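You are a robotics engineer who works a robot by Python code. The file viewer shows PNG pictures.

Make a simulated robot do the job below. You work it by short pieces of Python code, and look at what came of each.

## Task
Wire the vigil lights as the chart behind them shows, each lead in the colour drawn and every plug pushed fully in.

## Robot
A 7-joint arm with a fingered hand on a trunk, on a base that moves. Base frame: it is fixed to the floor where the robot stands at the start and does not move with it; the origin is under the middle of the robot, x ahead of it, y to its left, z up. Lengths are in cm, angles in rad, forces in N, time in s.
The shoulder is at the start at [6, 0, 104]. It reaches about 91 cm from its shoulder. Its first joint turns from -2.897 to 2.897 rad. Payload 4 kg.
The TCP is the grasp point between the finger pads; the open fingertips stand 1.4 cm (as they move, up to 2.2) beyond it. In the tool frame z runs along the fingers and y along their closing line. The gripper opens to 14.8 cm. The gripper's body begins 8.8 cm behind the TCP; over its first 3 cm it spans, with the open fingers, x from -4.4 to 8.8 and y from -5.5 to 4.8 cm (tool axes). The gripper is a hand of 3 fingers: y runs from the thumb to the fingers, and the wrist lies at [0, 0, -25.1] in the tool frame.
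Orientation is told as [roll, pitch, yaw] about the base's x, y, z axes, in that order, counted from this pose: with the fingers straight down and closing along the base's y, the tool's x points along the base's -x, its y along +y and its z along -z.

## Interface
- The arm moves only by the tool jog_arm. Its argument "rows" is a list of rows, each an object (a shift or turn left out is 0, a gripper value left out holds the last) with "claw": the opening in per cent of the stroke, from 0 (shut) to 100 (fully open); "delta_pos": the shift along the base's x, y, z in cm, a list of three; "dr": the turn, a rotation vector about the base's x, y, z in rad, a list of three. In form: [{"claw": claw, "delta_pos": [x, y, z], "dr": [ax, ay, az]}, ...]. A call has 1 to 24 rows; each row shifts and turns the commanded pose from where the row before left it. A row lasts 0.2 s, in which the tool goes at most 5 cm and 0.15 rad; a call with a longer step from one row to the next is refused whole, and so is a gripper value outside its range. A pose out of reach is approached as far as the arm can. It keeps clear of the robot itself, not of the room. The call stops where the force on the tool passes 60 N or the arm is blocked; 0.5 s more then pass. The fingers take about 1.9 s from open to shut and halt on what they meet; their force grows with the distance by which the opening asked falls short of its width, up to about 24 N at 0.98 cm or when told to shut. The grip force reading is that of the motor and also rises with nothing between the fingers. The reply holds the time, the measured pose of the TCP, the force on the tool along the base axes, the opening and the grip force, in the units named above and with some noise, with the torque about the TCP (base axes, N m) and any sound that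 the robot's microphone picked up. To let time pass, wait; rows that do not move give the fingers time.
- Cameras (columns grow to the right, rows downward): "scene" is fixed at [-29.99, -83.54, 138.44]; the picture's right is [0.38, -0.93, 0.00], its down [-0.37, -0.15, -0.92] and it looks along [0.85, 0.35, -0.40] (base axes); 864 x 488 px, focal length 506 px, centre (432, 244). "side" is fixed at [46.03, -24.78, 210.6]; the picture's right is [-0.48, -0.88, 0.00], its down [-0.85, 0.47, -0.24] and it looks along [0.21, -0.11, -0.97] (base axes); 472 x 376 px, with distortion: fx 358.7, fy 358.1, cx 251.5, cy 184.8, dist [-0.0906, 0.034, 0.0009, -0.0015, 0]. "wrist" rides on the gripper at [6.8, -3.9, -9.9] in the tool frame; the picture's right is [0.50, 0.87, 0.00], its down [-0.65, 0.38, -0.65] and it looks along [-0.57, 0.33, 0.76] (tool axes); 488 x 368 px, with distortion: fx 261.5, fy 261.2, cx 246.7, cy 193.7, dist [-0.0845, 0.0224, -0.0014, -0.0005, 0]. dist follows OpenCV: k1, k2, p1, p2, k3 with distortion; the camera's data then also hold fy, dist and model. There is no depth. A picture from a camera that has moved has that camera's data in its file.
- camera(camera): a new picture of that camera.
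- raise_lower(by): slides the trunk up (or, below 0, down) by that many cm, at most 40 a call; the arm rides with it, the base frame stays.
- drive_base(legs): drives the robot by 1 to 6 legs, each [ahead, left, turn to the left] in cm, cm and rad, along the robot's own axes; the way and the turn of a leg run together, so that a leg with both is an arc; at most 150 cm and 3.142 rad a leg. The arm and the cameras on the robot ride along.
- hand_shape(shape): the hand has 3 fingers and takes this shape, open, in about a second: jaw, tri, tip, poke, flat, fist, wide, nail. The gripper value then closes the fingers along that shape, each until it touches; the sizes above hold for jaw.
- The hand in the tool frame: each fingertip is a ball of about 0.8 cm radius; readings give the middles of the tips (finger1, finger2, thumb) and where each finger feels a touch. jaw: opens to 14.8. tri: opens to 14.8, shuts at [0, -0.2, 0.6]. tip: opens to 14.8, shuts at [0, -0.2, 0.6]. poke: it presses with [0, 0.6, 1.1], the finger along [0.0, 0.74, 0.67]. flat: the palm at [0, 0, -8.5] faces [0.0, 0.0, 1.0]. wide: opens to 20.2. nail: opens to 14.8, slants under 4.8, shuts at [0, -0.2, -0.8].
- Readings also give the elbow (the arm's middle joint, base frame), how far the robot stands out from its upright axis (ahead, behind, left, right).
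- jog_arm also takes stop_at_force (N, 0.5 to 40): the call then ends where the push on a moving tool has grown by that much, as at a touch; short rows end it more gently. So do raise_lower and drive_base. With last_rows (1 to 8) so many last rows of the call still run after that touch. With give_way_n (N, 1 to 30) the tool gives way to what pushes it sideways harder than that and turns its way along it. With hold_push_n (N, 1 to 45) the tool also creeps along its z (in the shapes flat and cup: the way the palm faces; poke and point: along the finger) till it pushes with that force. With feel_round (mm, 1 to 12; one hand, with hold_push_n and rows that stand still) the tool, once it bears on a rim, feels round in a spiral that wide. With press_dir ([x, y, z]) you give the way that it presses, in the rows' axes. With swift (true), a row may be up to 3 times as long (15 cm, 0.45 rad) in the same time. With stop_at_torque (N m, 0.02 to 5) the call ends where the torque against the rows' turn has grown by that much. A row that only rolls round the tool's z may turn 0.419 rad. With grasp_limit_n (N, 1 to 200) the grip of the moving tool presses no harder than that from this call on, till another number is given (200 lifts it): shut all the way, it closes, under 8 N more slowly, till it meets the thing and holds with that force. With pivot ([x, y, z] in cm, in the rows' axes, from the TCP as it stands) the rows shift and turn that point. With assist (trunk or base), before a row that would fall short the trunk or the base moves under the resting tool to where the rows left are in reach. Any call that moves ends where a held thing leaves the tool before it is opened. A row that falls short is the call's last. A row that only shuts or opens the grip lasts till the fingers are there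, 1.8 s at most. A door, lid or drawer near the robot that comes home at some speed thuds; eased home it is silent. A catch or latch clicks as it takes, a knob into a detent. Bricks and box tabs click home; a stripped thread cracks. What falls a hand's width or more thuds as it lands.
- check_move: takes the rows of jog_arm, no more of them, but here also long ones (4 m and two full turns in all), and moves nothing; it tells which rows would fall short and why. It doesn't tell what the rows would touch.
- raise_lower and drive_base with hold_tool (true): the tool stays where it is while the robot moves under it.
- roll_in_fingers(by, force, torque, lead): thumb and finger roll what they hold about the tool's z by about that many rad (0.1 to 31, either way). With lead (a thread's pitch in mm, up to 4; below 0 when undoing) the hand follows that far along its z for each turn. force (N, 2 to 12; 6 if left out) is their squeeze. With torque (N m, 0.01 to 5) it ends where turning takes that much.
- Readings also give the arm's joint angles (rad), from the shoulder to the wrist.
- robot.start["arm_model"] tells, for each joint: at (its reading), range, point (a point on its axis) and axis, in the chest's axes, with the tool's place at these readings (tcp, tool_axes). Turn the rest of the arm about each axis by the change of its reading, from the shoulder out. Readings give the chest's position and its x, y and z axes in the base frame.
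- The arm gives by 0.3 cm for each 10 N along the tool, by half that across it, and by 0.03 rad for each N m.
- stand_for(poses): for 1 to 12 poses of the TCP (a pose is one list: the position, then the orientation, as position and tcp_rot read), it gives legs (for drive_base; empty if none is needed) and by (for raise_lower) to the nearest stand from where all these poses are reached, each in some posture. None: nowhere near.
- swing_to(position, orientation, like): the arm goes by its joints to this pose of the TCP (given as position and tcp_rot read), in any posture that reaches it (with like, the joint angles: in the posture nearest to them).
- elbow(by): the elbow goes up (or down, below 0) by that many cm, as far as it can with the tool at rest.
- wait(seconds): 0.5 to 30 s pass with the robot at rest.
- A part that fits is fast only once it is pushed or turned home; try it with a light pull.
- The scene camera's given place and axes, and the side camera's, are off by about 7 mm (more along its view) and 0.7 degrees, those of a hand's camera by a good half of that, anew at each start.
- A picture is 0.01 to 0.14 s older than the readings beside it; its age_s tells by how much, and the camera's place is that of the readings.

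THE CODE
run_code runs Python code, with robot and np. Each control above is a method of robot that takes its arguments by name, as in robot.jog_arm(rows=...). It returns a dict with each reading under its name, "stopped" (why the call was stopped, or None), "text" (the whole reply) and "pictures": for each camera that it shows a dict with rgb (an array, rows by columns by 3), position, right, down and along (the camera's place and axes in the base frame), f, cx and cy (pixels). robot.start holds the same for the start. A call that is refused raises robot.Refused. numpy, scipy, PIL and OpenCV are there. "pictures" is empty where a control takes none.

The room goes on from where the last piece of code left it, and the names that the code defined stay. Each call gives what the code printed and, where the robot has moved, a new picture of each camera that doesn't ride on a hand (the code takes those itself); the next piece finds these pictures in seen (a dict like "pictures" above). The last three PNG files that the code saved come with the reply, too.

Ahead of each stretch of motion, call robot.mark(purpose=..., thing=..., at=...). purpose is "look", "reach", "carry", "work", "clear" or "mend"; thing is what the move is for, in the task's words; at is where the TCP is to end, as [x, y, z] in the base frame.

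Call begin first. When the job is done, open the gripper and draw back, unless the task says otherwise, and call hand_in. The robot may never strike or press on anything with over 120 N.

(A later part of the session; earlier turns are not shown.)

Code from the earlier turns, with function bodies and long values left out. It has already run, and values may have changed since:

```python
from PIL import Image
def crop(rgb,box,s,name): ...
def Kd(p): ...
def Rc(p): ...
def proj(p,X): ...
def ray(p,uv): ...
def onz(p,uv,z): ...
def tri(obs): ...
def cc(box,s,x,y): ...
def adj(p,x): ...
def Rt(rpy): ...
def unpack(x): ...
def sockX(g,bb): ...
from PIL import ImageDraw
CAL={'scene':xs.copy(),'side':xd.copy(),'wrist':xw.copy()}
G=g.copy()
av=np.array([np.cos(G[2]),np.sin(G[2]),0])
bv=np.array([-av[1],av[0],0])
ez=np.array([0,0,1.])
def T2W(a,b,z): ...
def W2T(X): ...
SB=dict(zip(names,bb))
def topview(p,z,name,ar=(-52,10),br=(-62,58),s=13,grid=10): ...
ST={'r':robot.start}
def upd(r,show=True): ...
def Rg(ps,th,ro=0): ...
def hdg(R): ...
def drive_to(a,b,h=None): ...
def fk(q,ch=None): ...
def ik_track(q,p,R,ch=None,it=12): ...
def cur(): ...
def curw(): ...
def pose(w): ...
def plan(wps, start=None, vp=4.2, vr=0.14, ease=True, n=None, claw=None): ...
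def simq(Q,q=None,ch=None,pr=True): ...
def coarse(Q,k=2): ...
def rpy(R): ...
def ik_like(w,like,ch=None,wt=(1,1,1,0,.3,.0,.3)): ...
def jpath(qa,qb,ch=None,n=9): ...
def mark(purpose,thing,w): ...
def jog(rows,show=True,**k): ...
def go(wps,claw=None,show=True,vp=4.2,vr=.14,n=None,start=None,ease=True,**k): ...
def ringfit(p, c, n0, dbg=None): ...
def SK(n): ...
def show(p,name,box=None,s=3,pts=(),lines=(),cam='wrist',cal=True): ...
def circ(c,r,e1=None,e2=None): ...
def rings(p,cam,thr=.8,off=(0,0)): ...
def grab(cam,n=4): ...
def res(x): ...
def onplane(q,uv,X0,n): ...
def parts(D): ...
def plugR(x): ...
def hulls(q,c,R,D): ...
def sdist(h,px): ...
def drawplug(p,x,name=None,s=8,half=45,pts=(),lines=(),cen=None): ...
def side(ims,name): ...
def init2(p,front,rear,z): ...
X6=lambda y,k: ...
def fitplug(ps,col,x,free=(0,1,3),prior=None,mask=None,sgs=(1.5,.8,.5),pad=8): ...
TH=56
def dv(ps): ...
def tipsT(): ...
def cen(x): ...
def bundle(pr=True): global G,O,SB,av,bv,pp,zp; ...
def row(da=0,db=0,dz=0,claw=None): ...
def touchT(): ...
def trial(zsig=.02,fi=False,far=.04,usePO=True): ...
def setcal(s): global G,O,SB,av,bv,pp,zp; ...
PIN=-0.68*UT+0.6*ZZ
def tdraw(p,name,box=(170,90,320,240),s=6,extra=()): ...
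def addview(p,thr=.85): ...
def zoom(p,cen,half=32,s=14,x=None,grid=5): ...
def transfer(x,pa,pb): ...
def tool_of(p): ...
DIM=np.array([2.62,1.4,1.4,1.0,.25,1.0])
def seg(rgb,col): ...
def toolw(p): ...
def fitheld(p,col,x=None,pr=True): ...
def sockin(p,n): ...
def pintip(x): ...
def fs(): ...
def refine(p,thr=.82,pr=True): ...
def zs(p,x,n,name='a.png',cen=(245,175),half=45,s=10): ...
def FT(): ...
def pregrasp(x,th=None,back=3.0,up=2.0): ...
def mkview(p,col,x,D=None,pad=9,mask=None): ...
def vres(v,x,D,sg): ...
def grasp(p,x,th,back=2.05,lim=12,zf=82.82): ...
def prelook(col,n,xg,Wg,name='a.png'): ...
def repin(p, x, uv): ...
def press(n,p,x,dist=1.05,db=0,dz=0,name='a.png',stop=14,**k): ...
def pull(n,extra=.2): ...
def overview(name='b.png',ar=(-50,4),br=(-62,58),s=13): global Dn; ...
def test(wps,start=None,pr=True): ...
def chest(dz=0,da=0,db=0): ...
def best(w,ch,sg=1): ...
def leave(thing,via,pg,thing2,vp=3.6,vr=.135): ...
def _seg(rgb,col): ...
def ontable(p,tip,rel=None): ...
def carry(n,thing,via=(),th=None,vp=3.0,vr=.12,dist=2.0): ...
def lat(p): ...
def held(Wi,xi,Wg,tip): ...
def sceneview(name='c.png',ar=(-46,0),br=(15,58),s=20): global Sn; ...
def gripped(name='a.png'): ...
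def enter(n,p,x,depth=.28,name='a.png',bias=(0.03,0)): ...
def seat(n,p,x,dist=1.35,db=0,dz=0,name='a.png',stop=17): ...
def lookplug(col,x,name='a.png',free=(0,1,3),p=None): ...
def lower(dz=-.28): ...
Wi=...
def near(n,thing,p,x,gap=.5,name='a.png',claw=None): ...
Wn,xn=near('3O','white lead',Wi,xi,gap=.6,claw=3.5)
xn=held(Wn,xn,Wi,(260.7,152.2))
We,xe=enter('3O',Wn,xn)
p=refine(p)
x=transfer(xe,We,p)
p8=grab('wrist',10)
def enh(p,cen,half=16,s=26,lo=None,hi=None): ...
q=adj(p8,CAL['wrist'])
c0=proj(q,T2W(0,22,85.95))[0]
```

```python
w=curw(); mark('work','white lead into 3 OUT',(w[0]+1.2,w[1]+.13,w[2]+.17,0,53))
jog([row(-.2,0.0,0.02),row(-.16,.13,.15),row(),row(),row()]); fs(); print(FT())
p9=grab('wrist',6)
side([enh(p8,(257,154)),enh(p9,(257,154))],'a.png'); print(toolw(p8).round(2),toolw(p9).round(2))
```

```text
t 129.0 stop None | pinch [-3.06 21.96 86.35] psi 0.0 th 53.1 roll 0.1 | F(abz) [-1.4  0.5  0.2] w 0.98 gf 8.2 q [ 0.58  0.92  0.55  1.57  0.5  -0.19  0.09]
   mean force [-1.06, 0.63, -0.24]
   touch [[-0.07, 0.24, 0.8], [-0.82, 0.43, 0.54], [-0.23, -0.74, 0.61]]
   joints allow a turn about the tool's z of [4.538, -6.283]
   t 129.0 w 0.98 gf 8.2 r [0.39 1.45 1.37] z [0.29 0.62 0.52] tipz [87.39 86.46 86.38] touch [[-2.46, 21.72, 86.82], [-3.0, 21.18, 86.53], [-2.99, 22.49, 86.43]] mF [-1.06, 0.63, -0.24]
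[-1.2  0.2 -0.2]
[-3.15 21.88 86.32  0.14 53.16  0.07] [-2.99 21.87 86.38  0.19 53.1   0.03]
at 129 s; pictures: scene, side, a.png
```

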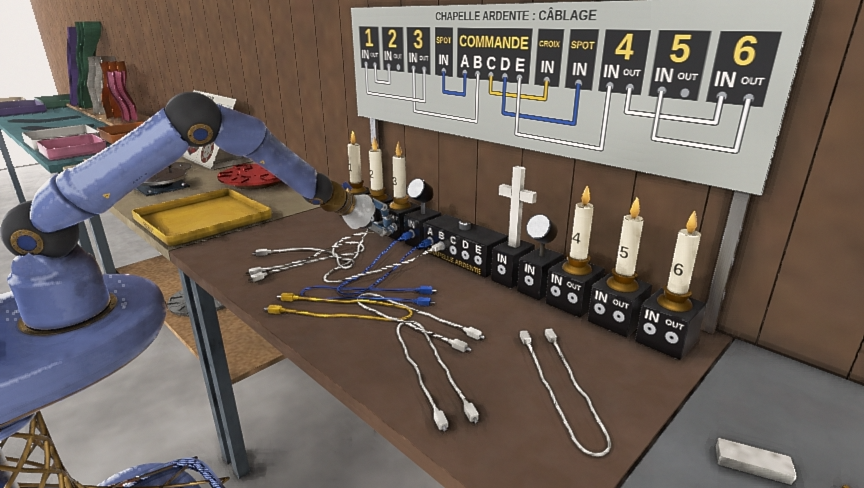

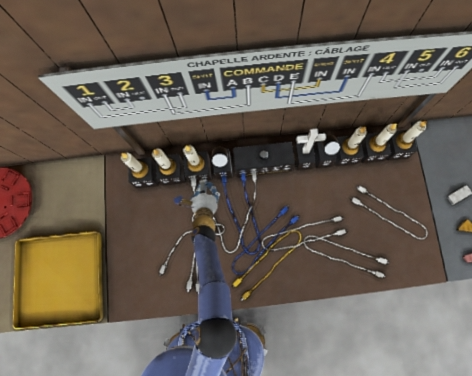

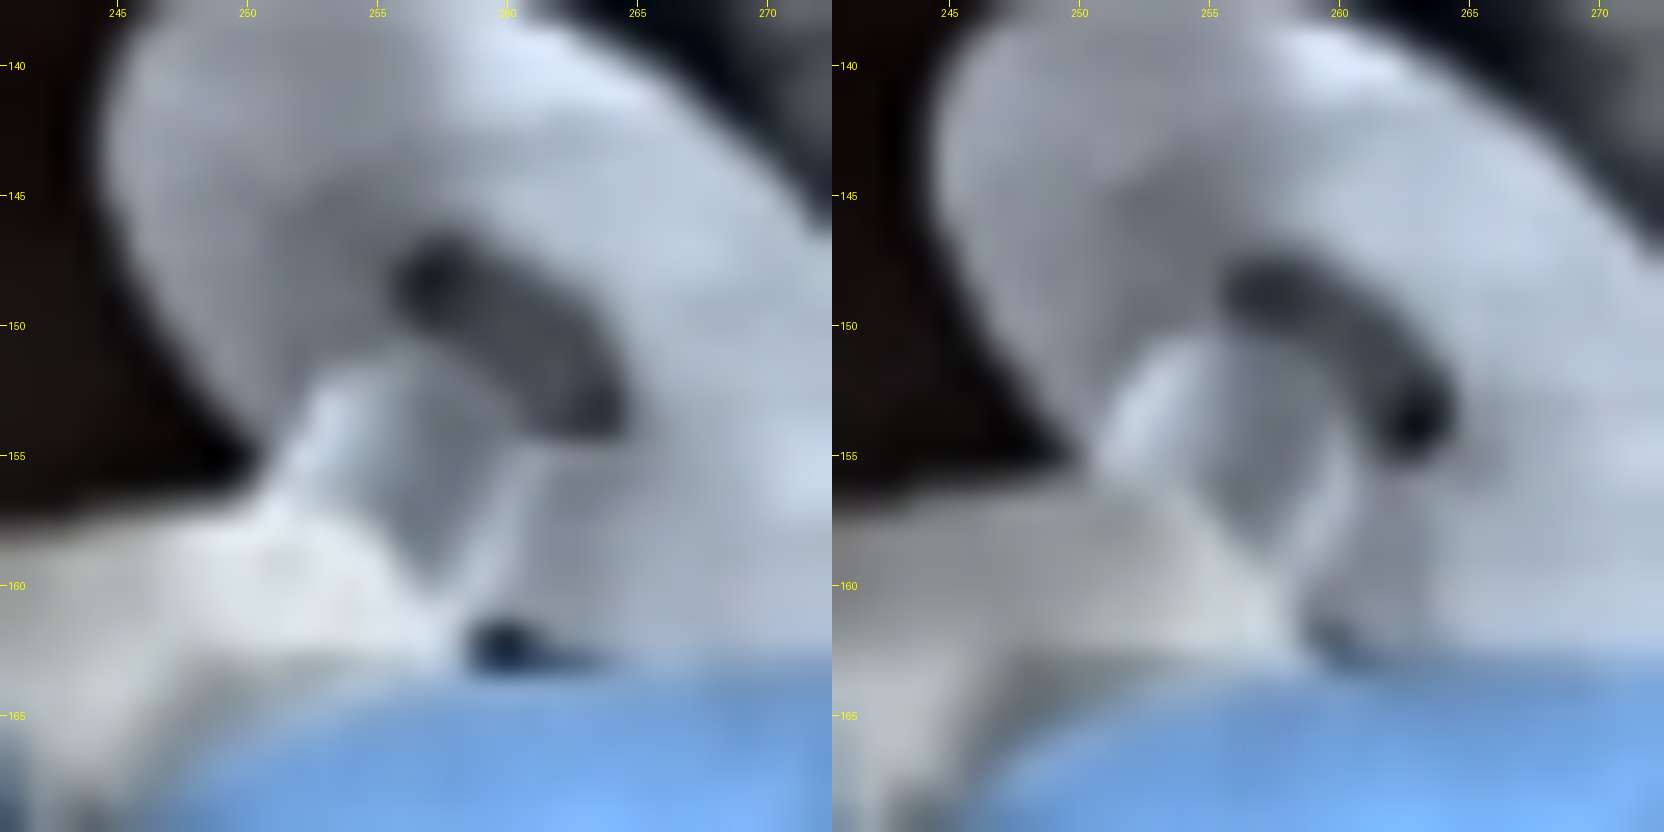

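```python
jog([row(-.15,0.03,0.08,claw=1.2),row(-.03,.08,.2),row(),row(),row()],grasp_limit_n=12); fs(); print(FT())
p10=grab('wrist',6)
side([enh(p9,(257,154)),enh(p10,(257,154))],'a.png'); print(toolw(p10).round(2))
```

```text
t 130.1 stop None | pinch [-3.35 21.98 86.68] psi 0.0 th 53.1 roll 0.1 | F(abz) [-0.   0.3 -0.1] w 1.03 gf 8.6 q [ 0.58  0.91  0.55  1.58  0.5  -0.19  0.09]
   mean force [0.38, -0.05, -0.18]
   touch [[-0.1, 0.22, 0.81], [-0.84, 0.43, 0.6], [-0.17, -0.8, 0.62]]
   joints allow a turn about the tool's z of [4.538, -6.283]
   t 130.1 w 1.03 gf 8.6 r [0.43 1.29 1.37] z [0.18 0.64 0.52] tipz [87.81 86.9  86.71] touch [[-2.76, 21.74, 87.11], [-3.25, 21.19, 86.81], [-3.25, 22.59, 86.77]] mF [0.38, -0.05, -0.18]
[ 0.4  0.1 -0.2]
[-3.38 22.08 86.6   0.12 53.1  -0.  ]
at 130 s; pictures: scene, side, a.png
```

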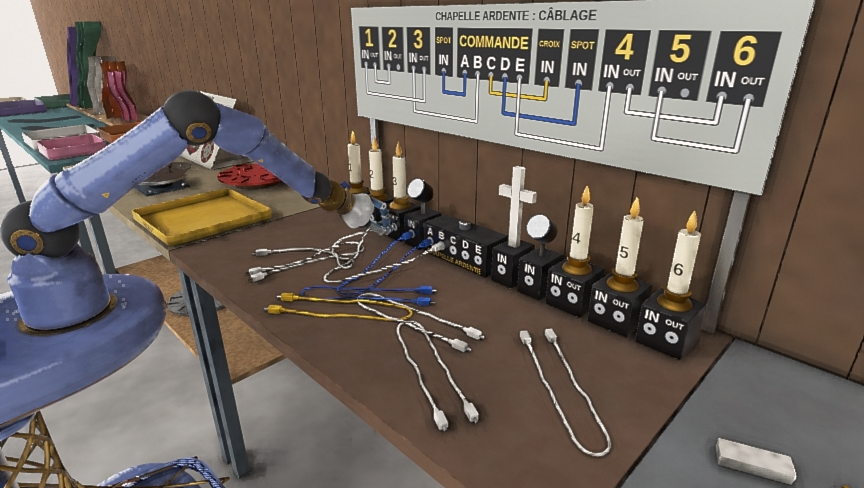

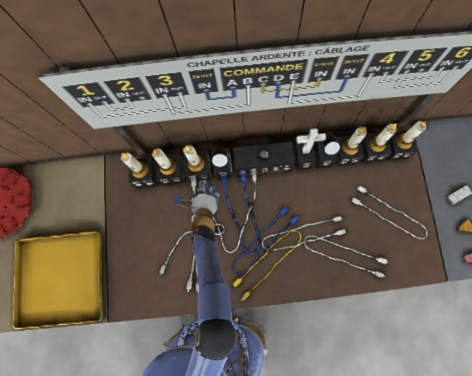

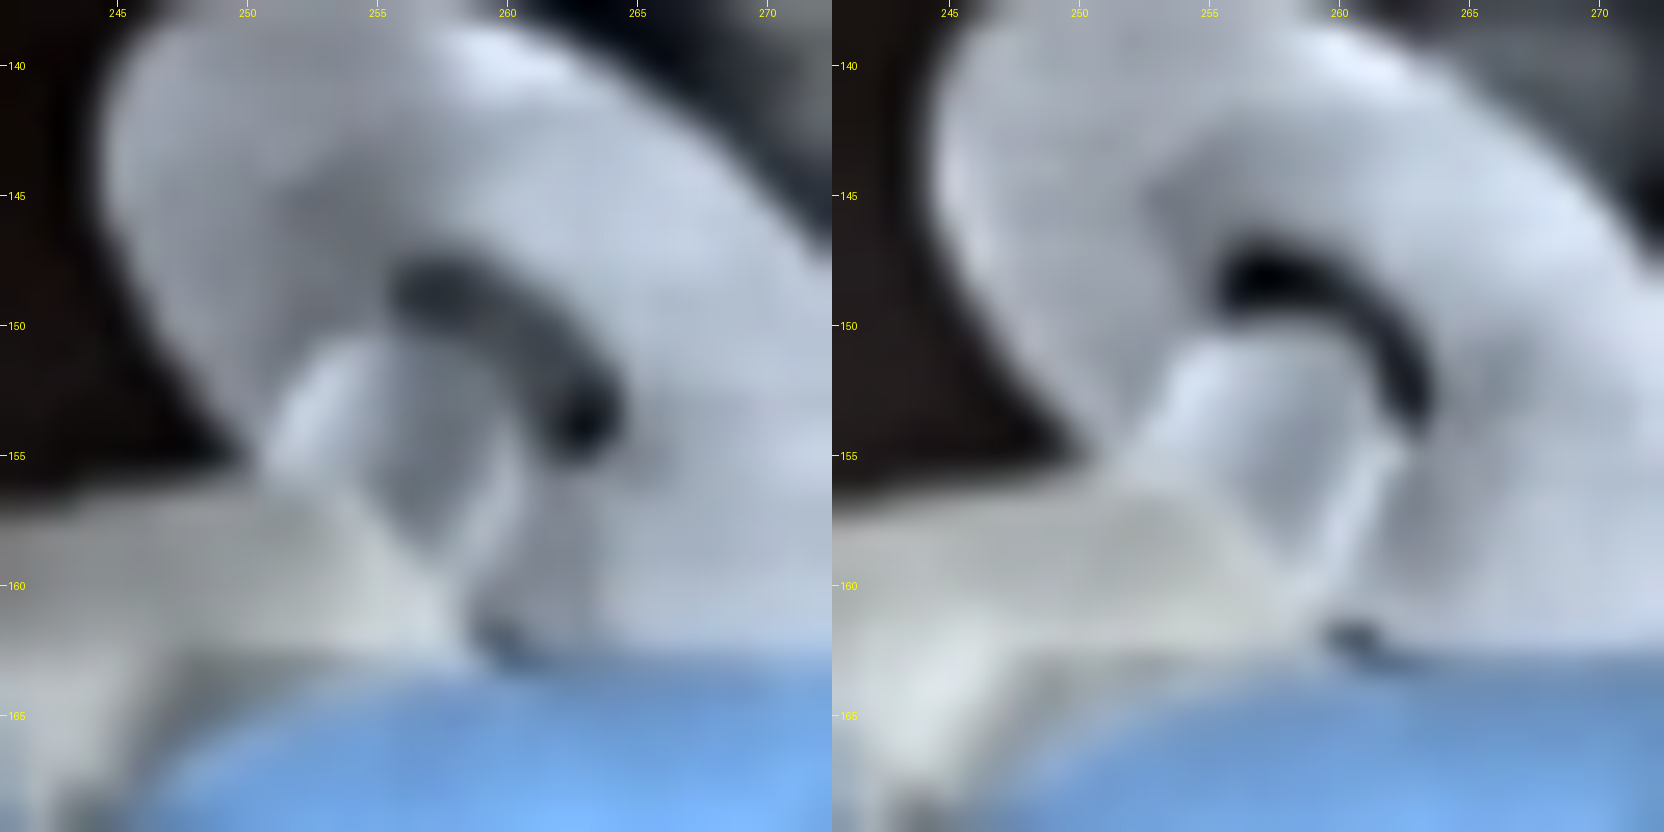

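```python
r=jog([row(.13),row(.13),row(.13),row(.1),row(),row(),row()],stop_at_force=8); fs(); print(FT())
p11=grab('wrist',6)
side([enh(p10,(257,154)),enh(p11,(257,154))],'a.png'); print(toolw(p11).round(2))
```

```text
t 132.0 stop None | pinch [-2.97 22.11 86.76] psi 0.0 th 53.1 roll 0.1 | F(abz) [-2.5  0.3  0.9] w 1.08 gf 12.2 q [ 0.56  0.91  0.53  1.56  0.52 -0.18  0.09]
   mean force [-2.09, 0.84, 0.57]
   touch [[-0.07, 0.31, 0.86], [-0.86, 0.51, 0.62], [-0.21, -0.8, 0.52]]
   joints allow a turn about the tool's z of [4.538, -6.283]
   t 132.0 w 1.08 gf 12.2 r [0.43 1.39 1.24] z [0.18 0.52 0.52] tipz [87.89 86.97 86.85] touch [[-2.3, 21.8, 87.22], [-2.84, 21.23, 86.9], [-2.98, 22.69, 86.88]] mF [-2.09, 0.84, 0.57]
[-2.3 -0.   0.6]
[-2.9  22.16 86.71  0.11 53.04  0.11]
at 132 s; pictures: scene, side, a.png
```

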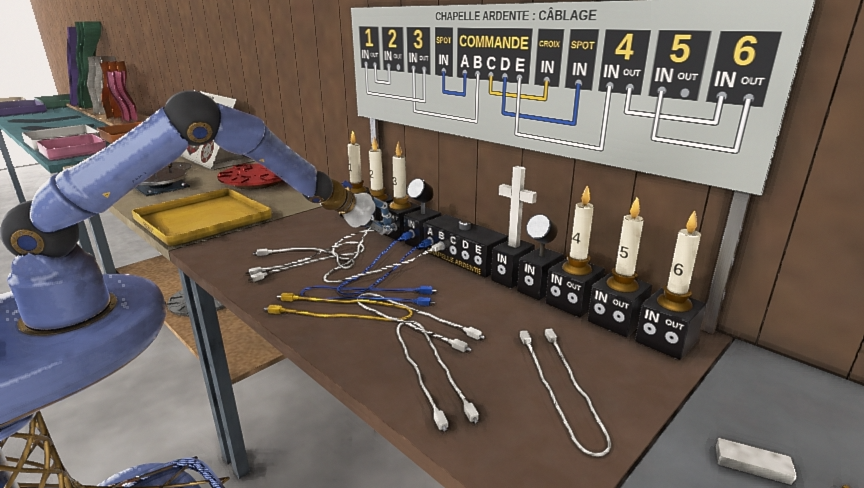

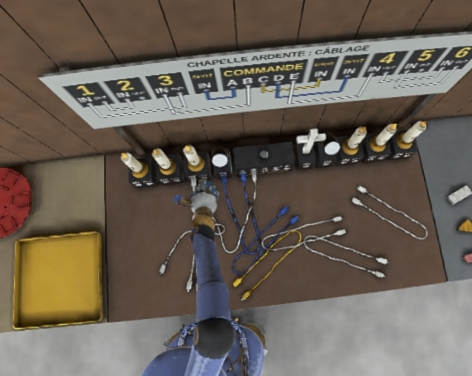

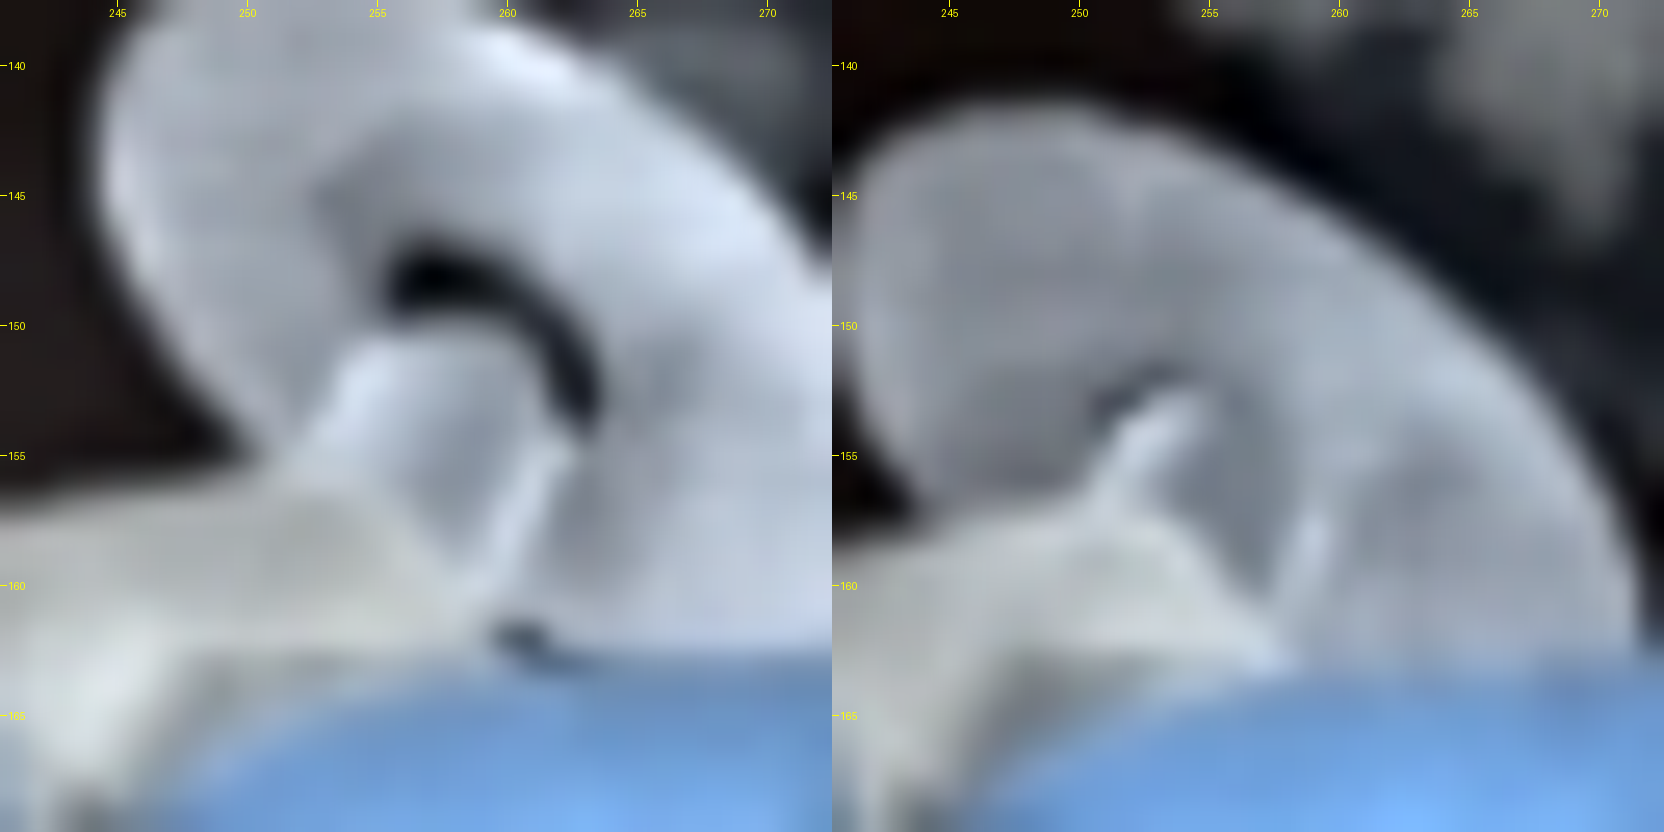

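```python
def seat(n,p,x,dist=1.35,db=0,dz=0,name='a.png',stop=17,claw=3):
    m=int(np.ceil(dist/.14)); r=jog([row(claw=claw),row()]+[row(dist/m,db/m,dz/m) for i in range(m)]+[row(),row(),row()],stop_at_force=stop,grasp_limit_n=17); fs(); print('F',FT(),'heard',r.get('heard'))
    p2=refine(grab('wrist',2),.8); x2=transfer(x,p,p2); print('pin',pintip(x2).round(2)); ims=[zs(p2,np.array([-.1,SB[n],G[3],0,0,0]),n,None,(248,178),42,9)]
    if r.get('heard') and 'snap' in str(r.get('heard')):
        pull(n,.27); p3=refine(grab('wrist',2),.8,False); ims.append(zs(p3,np.array([-.1,SB[n],G[3],0,0,0]),n,None,(248,178),42,9))
    side(ims,name); return p2,x2
Ws,xs=seat('3O',p11,transfer(xe,We,p11),dist=1.35,db=-.05,dz=-.3,claw=None)
```

```text
t 134.8 stop stopped in row 11: the force on the tool changed by as much as was asked; the commanded pose now lies on the row's line, as far along as the tool got | pinch [-2.66 22.01 86.78] psi 0.1 th 53.1 roll 0.1 | F(abz) [-6.9  0.8  3.1] w 1.11 gf 16.6 q [ 0.55  0.92  0.52  1.54  0.52 -0.17  0.09]
   touch [[-0.19, 0.32, 0.83], [-0.88, 0.5, 0.52], [-0.15, -0.82, 0.51]]
   joints allow a turn about the tool's z of [4.538, -6.283]
   stopped in row 11 the force on the tool changed by as much as was asked; the commanded pose now lies on the row's line, as far along as the tool got
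   t 134.8 w 1.11 gf 16.6 r [0.24 1.45 1.24] z [0.11 0.54 0.52] tipz [87.8  86.91 86.87] touch [[-2.07, 21.64, 87.18], [-2.62, 21.14, 86.96], [-2.65, 22.64, 86.94]] mF None
F [-6.9  0.8  3.1] heard None
pin [ 0.49 22.08 86.4 ]
at 135 s; pictures: scene, side, a.png
```

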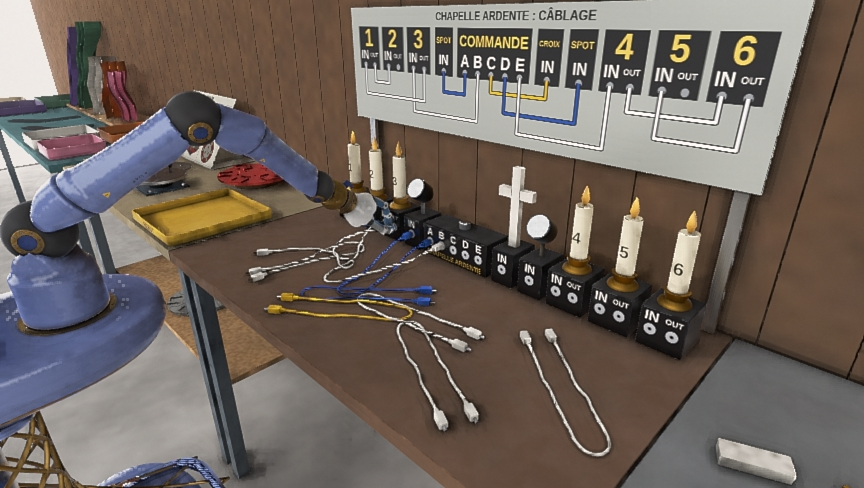

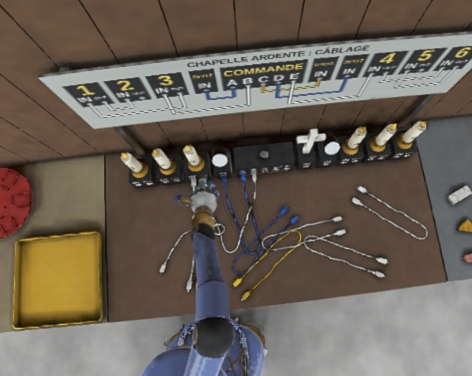

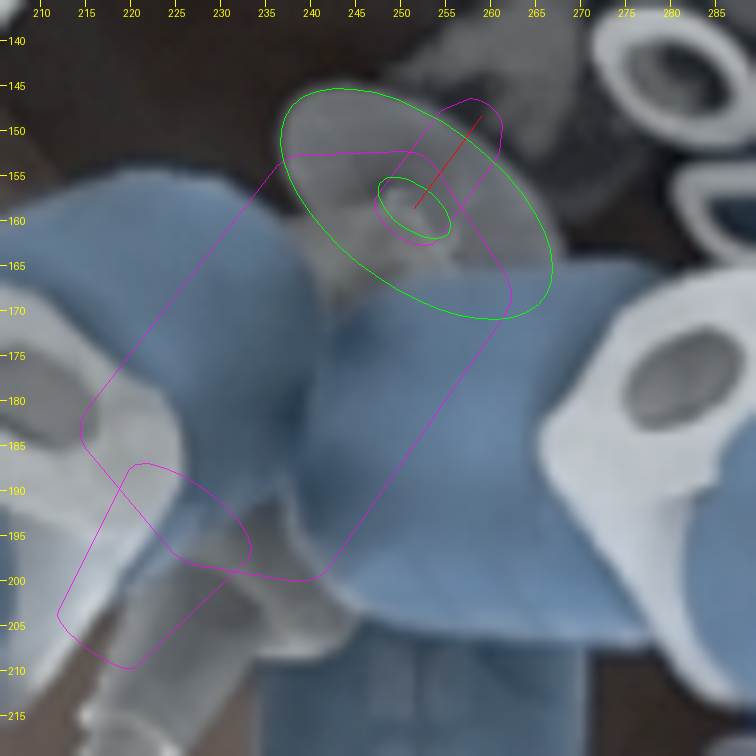

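```python
print(PIN,DIM,TH)
for th in (53,61): 
    P,R=pose([-2.66,22,86.78,0,th,0]); print(th,np.c_[av,bv,ez].T@R)
side([enh(Ws,(243,183),40,10),enh(p11,(243,183),40,10)],'a.png')
```

```text
[-0.589 -0.34   0.6  ] [2.62 1.4  1.4  1.   0.25 1.  ] 56
53 [[ 0.521  0.301  0.799]
 [ 0.5   -0.866  0.   ]
 [ 0.692  0.399 -0.602]]
61 [[ 0.42   0.242  0.875]
 [ 0.5   -0.866 -0.   ]
 [ 0.757  0.437 -0.485]]
at 135 s; pictures: a.png
```

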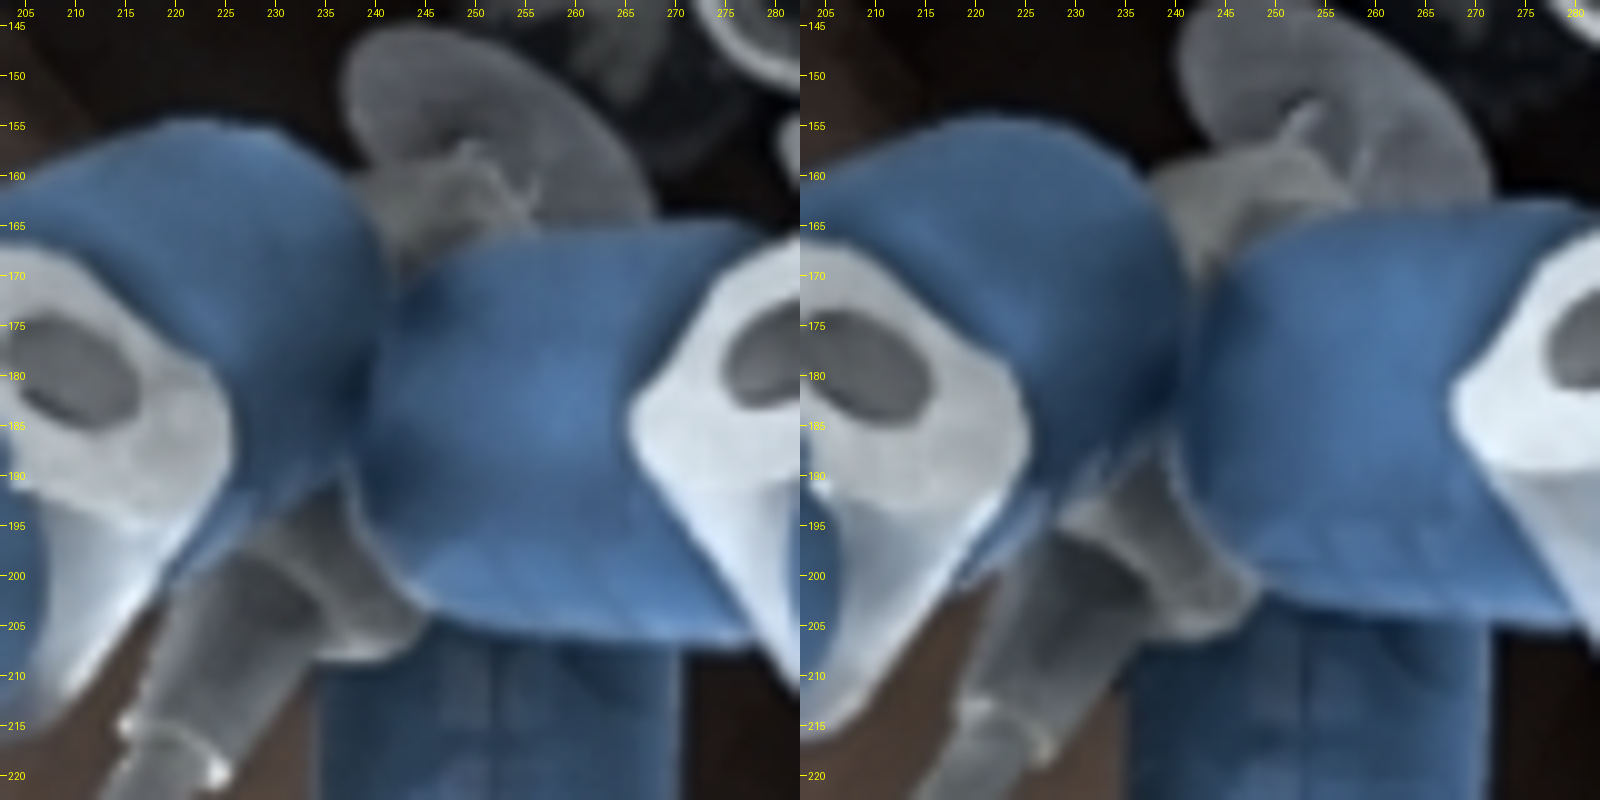

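```python
q=adj(Ws,CAL['wrist'])
# shift camera so that the socket's hole falls on its pixel
hp=np.array([252.0,157.6]); print(proj(q,SK('3O'))[0])
for bb in (21.8,21.9,22.0,22.1):
    X=W2T(onplane(q,(219.8,217.5),T2W(0,bb,86),bv))[0]; d=X-np.array([0,22,85.95]); print(bb,X.round(2),'len',np.linalg.norm(d).round(2),'pitch',np.degrees(np.arctan2(d[2],-d[0])).round(1))
print(toolw(Ws).round(2),lat(Ws))
```

```text
[251.585 158.691]
21.8 -4.21 len 93.98 pitch -87.3
21.9 -4.26 len 94.05 pitch -87.3
22.0 -4.31 len 94.11 pitch -87.3
22.1 -4.36 len 94.18 pitch -87.2
[-2.51 21.96 86.74  0.06 53.19  0.02] -0.12869074486610654
at 135 s; pictures: none, as the robot has not moved
```

```python
for bb in (21.8,21.9,22.0,22.1):
    X=np.ravel(W2T(onplane(q,(219.8,217.5),T2W(0,bb,86),bv))); d=X-np.array([0,22,85.95]); print(bb,X.round(2),'len',np.linalg.norm(d).round(2),'pitch',np.degrees(np.arctan2(d[2],-d[0])).round(1))
```

```text
21.8 [-4.21 21.8  86.49] len 4.25 pitch 7.3
21.9 [-4.26 21.9  86.63] len 4.31 pitch 9.0
22.0 [-4.31 22.   86.76] len 4.38 pitch 10.6
22.1 [-4.36 22.1  86.89] len 4.46 pitch 12.2
at 135 s; pictures: none, as the robot has not moved
```

```python
w=curw(); hole=np.array([0,22,85.95]); ang=np.radians(7.5)
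rel=np.array([-2.6,0,.81]); new=np.array([rel[0]*np.cos(ang)-rel[2]*np.sin(ang),0,rel[2]*np.cos(ang)+rel[0]*np.sin(ang)]); d=new-rel+[-.08,.03,0]
rows,Q=plan([(*(w[:3]+d),w[3],w[4]+7.5,w[5])],n=4)
r=jog(rows+[row(),row(),row()],stop_at_force=8); fs(); print(FT())
p12=grab('wrist',4); side([enh(Ws,(243,183),40,10),enh(p12,(243,183),40,10)],'a.png'); print(toolw(p12).round(2))
```

```text
t 136.3 stop None | pinch [-2.62 21.95 86.44] psi -0.3 th 60.5 roll -0.2 | F(abz) [-5.3 -0.8  3.5] w 1.11 gf 16.8 q [ 0.71  1.03  0.75  1.63  0.29 -0.39  0.12]
   mean force [-4.33, 1.92, 2.55]
   touch [[-0.16, 0.31, 0.88], [-0.8, 0.42, 0.5], [-0.24, -0.77, 0.52]]
   joints allow a turn about the tool's z of [4.538, -6.283]
   t 136.3 w 1.11 gf 16.8 r [0.24 1.39 1.22] z [0.11 0.43 0.53] tipz [87.48 86.79 86.55] touch [[-2.03, 21.6, 86.91], [-2.61, 21.19, 86.67], [-2.64, 22.5, 86.56]] mF [-4.33, 1.92, 2.55]
[-4.7  0.1  2.6]
[-2.51 22.09 86.37 -0.27 60.56 -0.2 ]
at 136 s; pictures: scene, side, a.png
```

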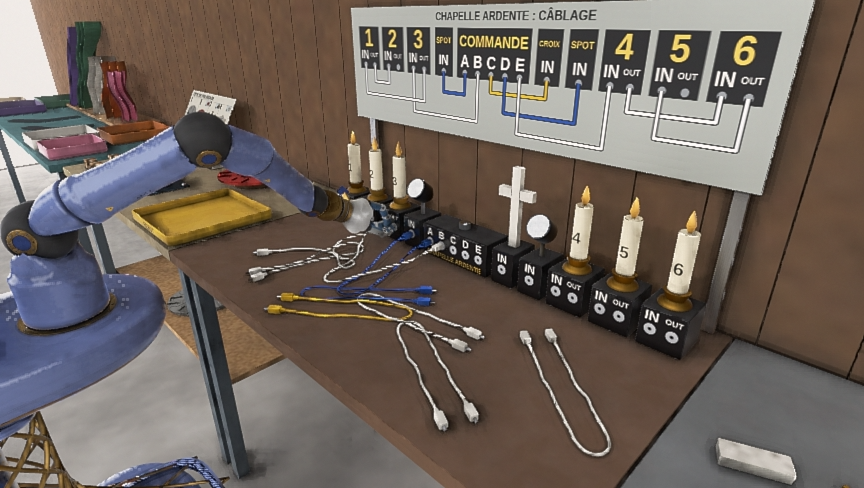

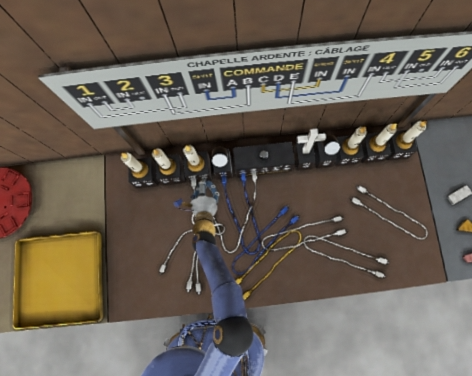

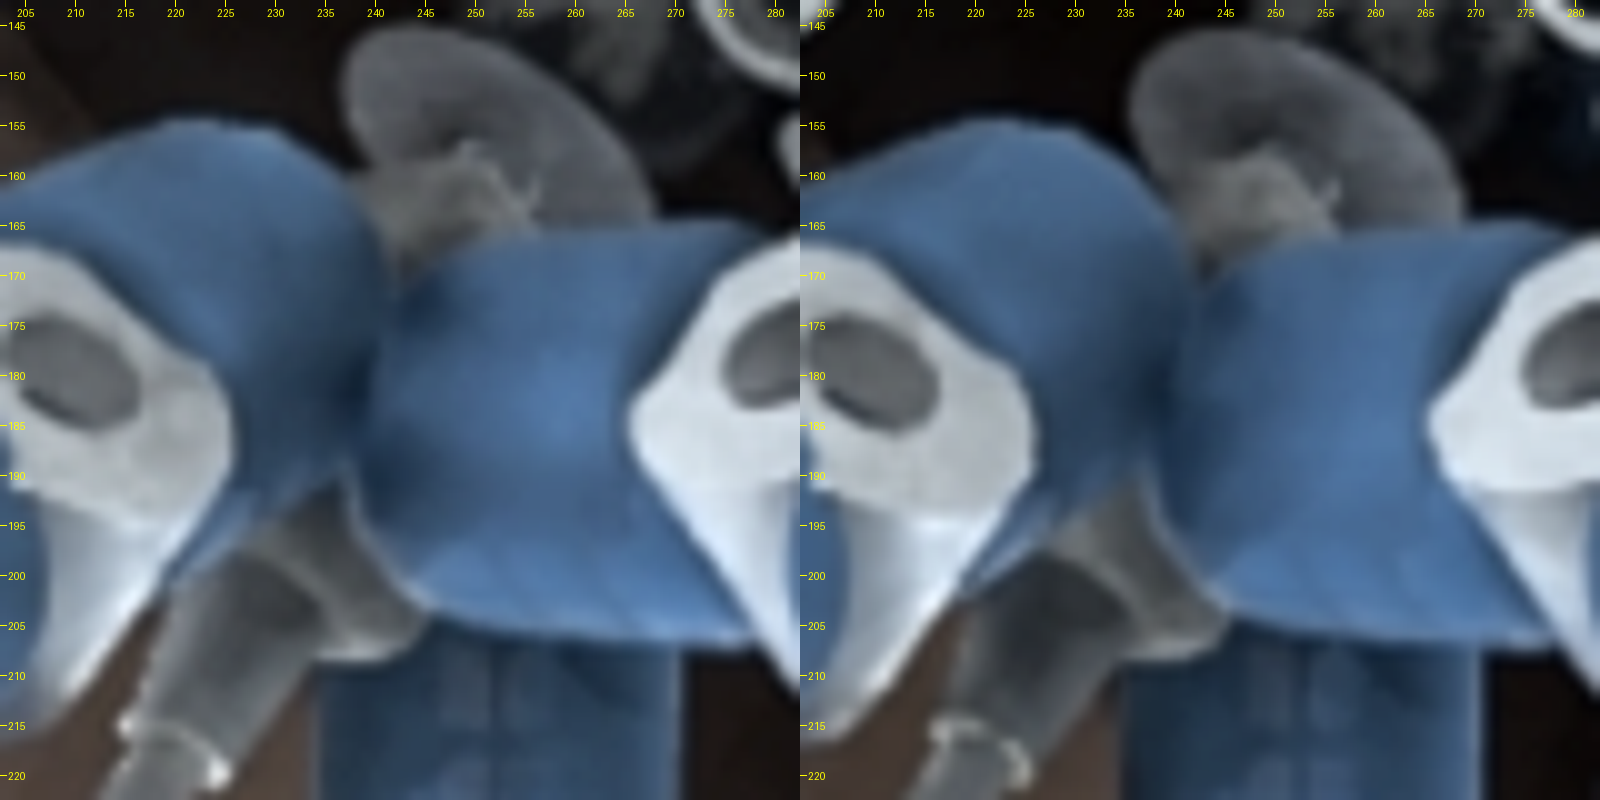

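```python
def seat2(n,p,dist=1.1,db=0,dz=0,stop=15,name='a.png',**k):
    m=int(np.ceil(dist/.13)); r=jog([row(dist/m,db/m,dz/m) for i in range(m)]+[row(),row(),row()],stop_at_force=stop,**k); fs(); print('F',FT(),'heard',r.get('heard'))
    p2=refine(grab('wrist',2),.8); ims=[zs(p2,np.array([-.1,SB[n],G[3],0,0,0]),n,None,(248,178),42,9)]
    if r.get('heard') and 'snap' in str(r.get('heard')):
        pull(n,.27); p3=refine(grab('wrist',2),.8,False); ims.append(zs(p3,np.array([-.1,SB[n],G[3],0,0,0]),n,None,(248,178),42,9))
    side(ims,name); return p2
Ws2=seat2('3O',p12,1.1,0,.1)
```

```text
t 139.1 stop None | pinch [-1.85 21.85 86.52] psi -0.1 th 60.3 roll -0.1 | F(abz) [-16.    0.    1.4] w 1.17 gf 17.5 q [ 0.69  1.03  0.73  1.59  0.31 -0.36  0.11]
   mean force [-13.59, 6.16, 1.67]
   touch [[-0.36, 0.01, 0.83], [-0.84, 0.42, 0.47], [-0.16, -0.84, 0.51]]
   joints allow a turn about the tool's z of [4.538, -6.283]
   heard snap
   t 139.1 w 1.17 gf 17.5 r [0.1  1.48 1.31] z [0.01 0.44 0.55] tipz [87.49 86.63 86.55] touch [[-1.47, 21.66, 86.73], [-1.89, 21.07, 86.73], [-1.87, 22.5, 86.67]] mF [-13.59, 6.16, 1.67]
F [-14.9   0.4   1.7] heard snap
t 140.7 stop None | pinch [-2.05 21.92 86.35] psi -0.2 th 60.7 roll -0.2 | F(abz) [1.6 2.1 1.1] w 1.08 gf 16.8 q [ 0.71  1.03  0.74  1.6   0.29 -0.38  0.12]
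   mean force [2.42, 1.03, 1.96]
   touch [[-0.27, 0.05, 0.96], [-0.91, 0.38, 0.46], [-0.26, -0.83, 0.63]]
   joints allow a turn about the tool's z of [4.538, -6.283]
pull F [1.8 1.9 2. ] None
at 141 s; pictures: scene, side, a.png
```

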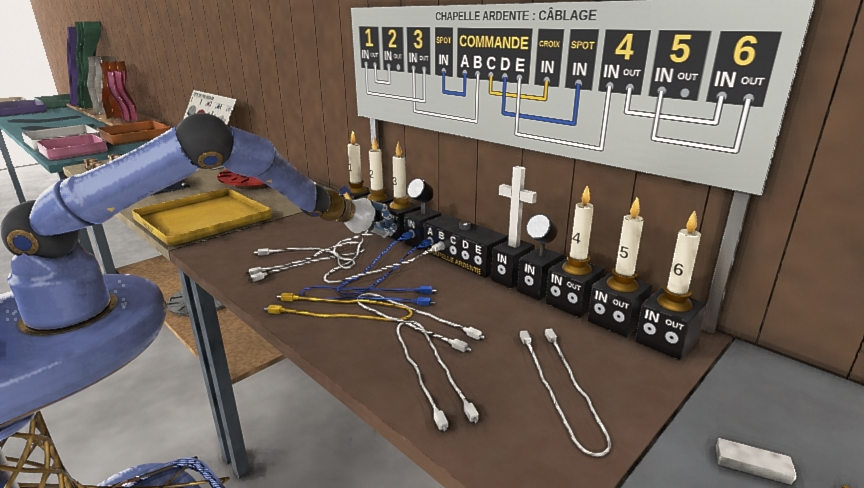

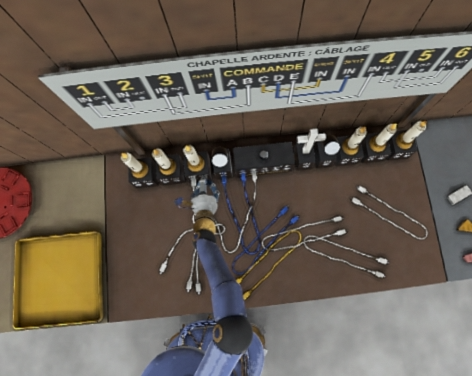

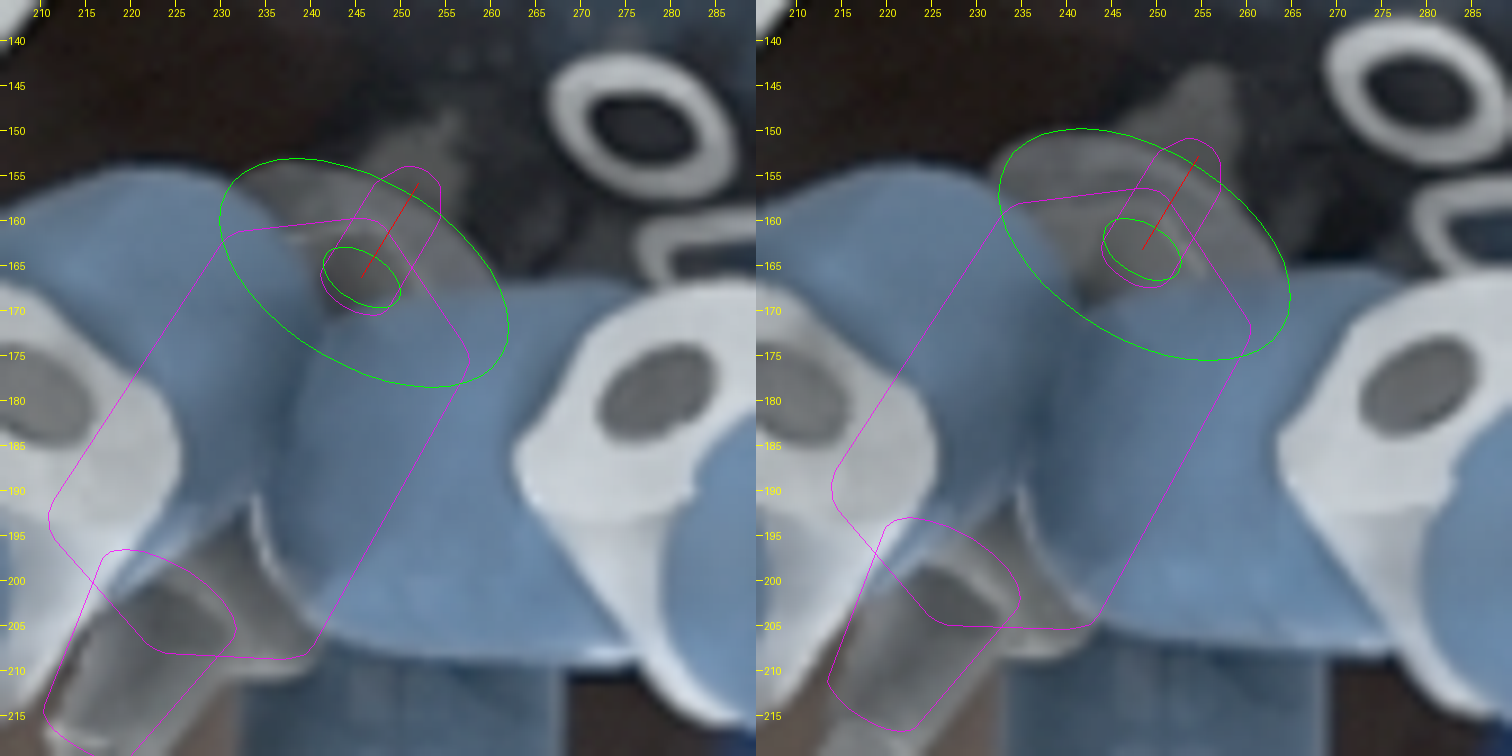

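```python
_=overview('b.png',ar=(-50,2),br=(0,58),s=20); _=sceneview('c.png',ar=(-50,2),br=(0,58),s=20)
```

```text
at 141 s; pictures: b.png, c.png
```

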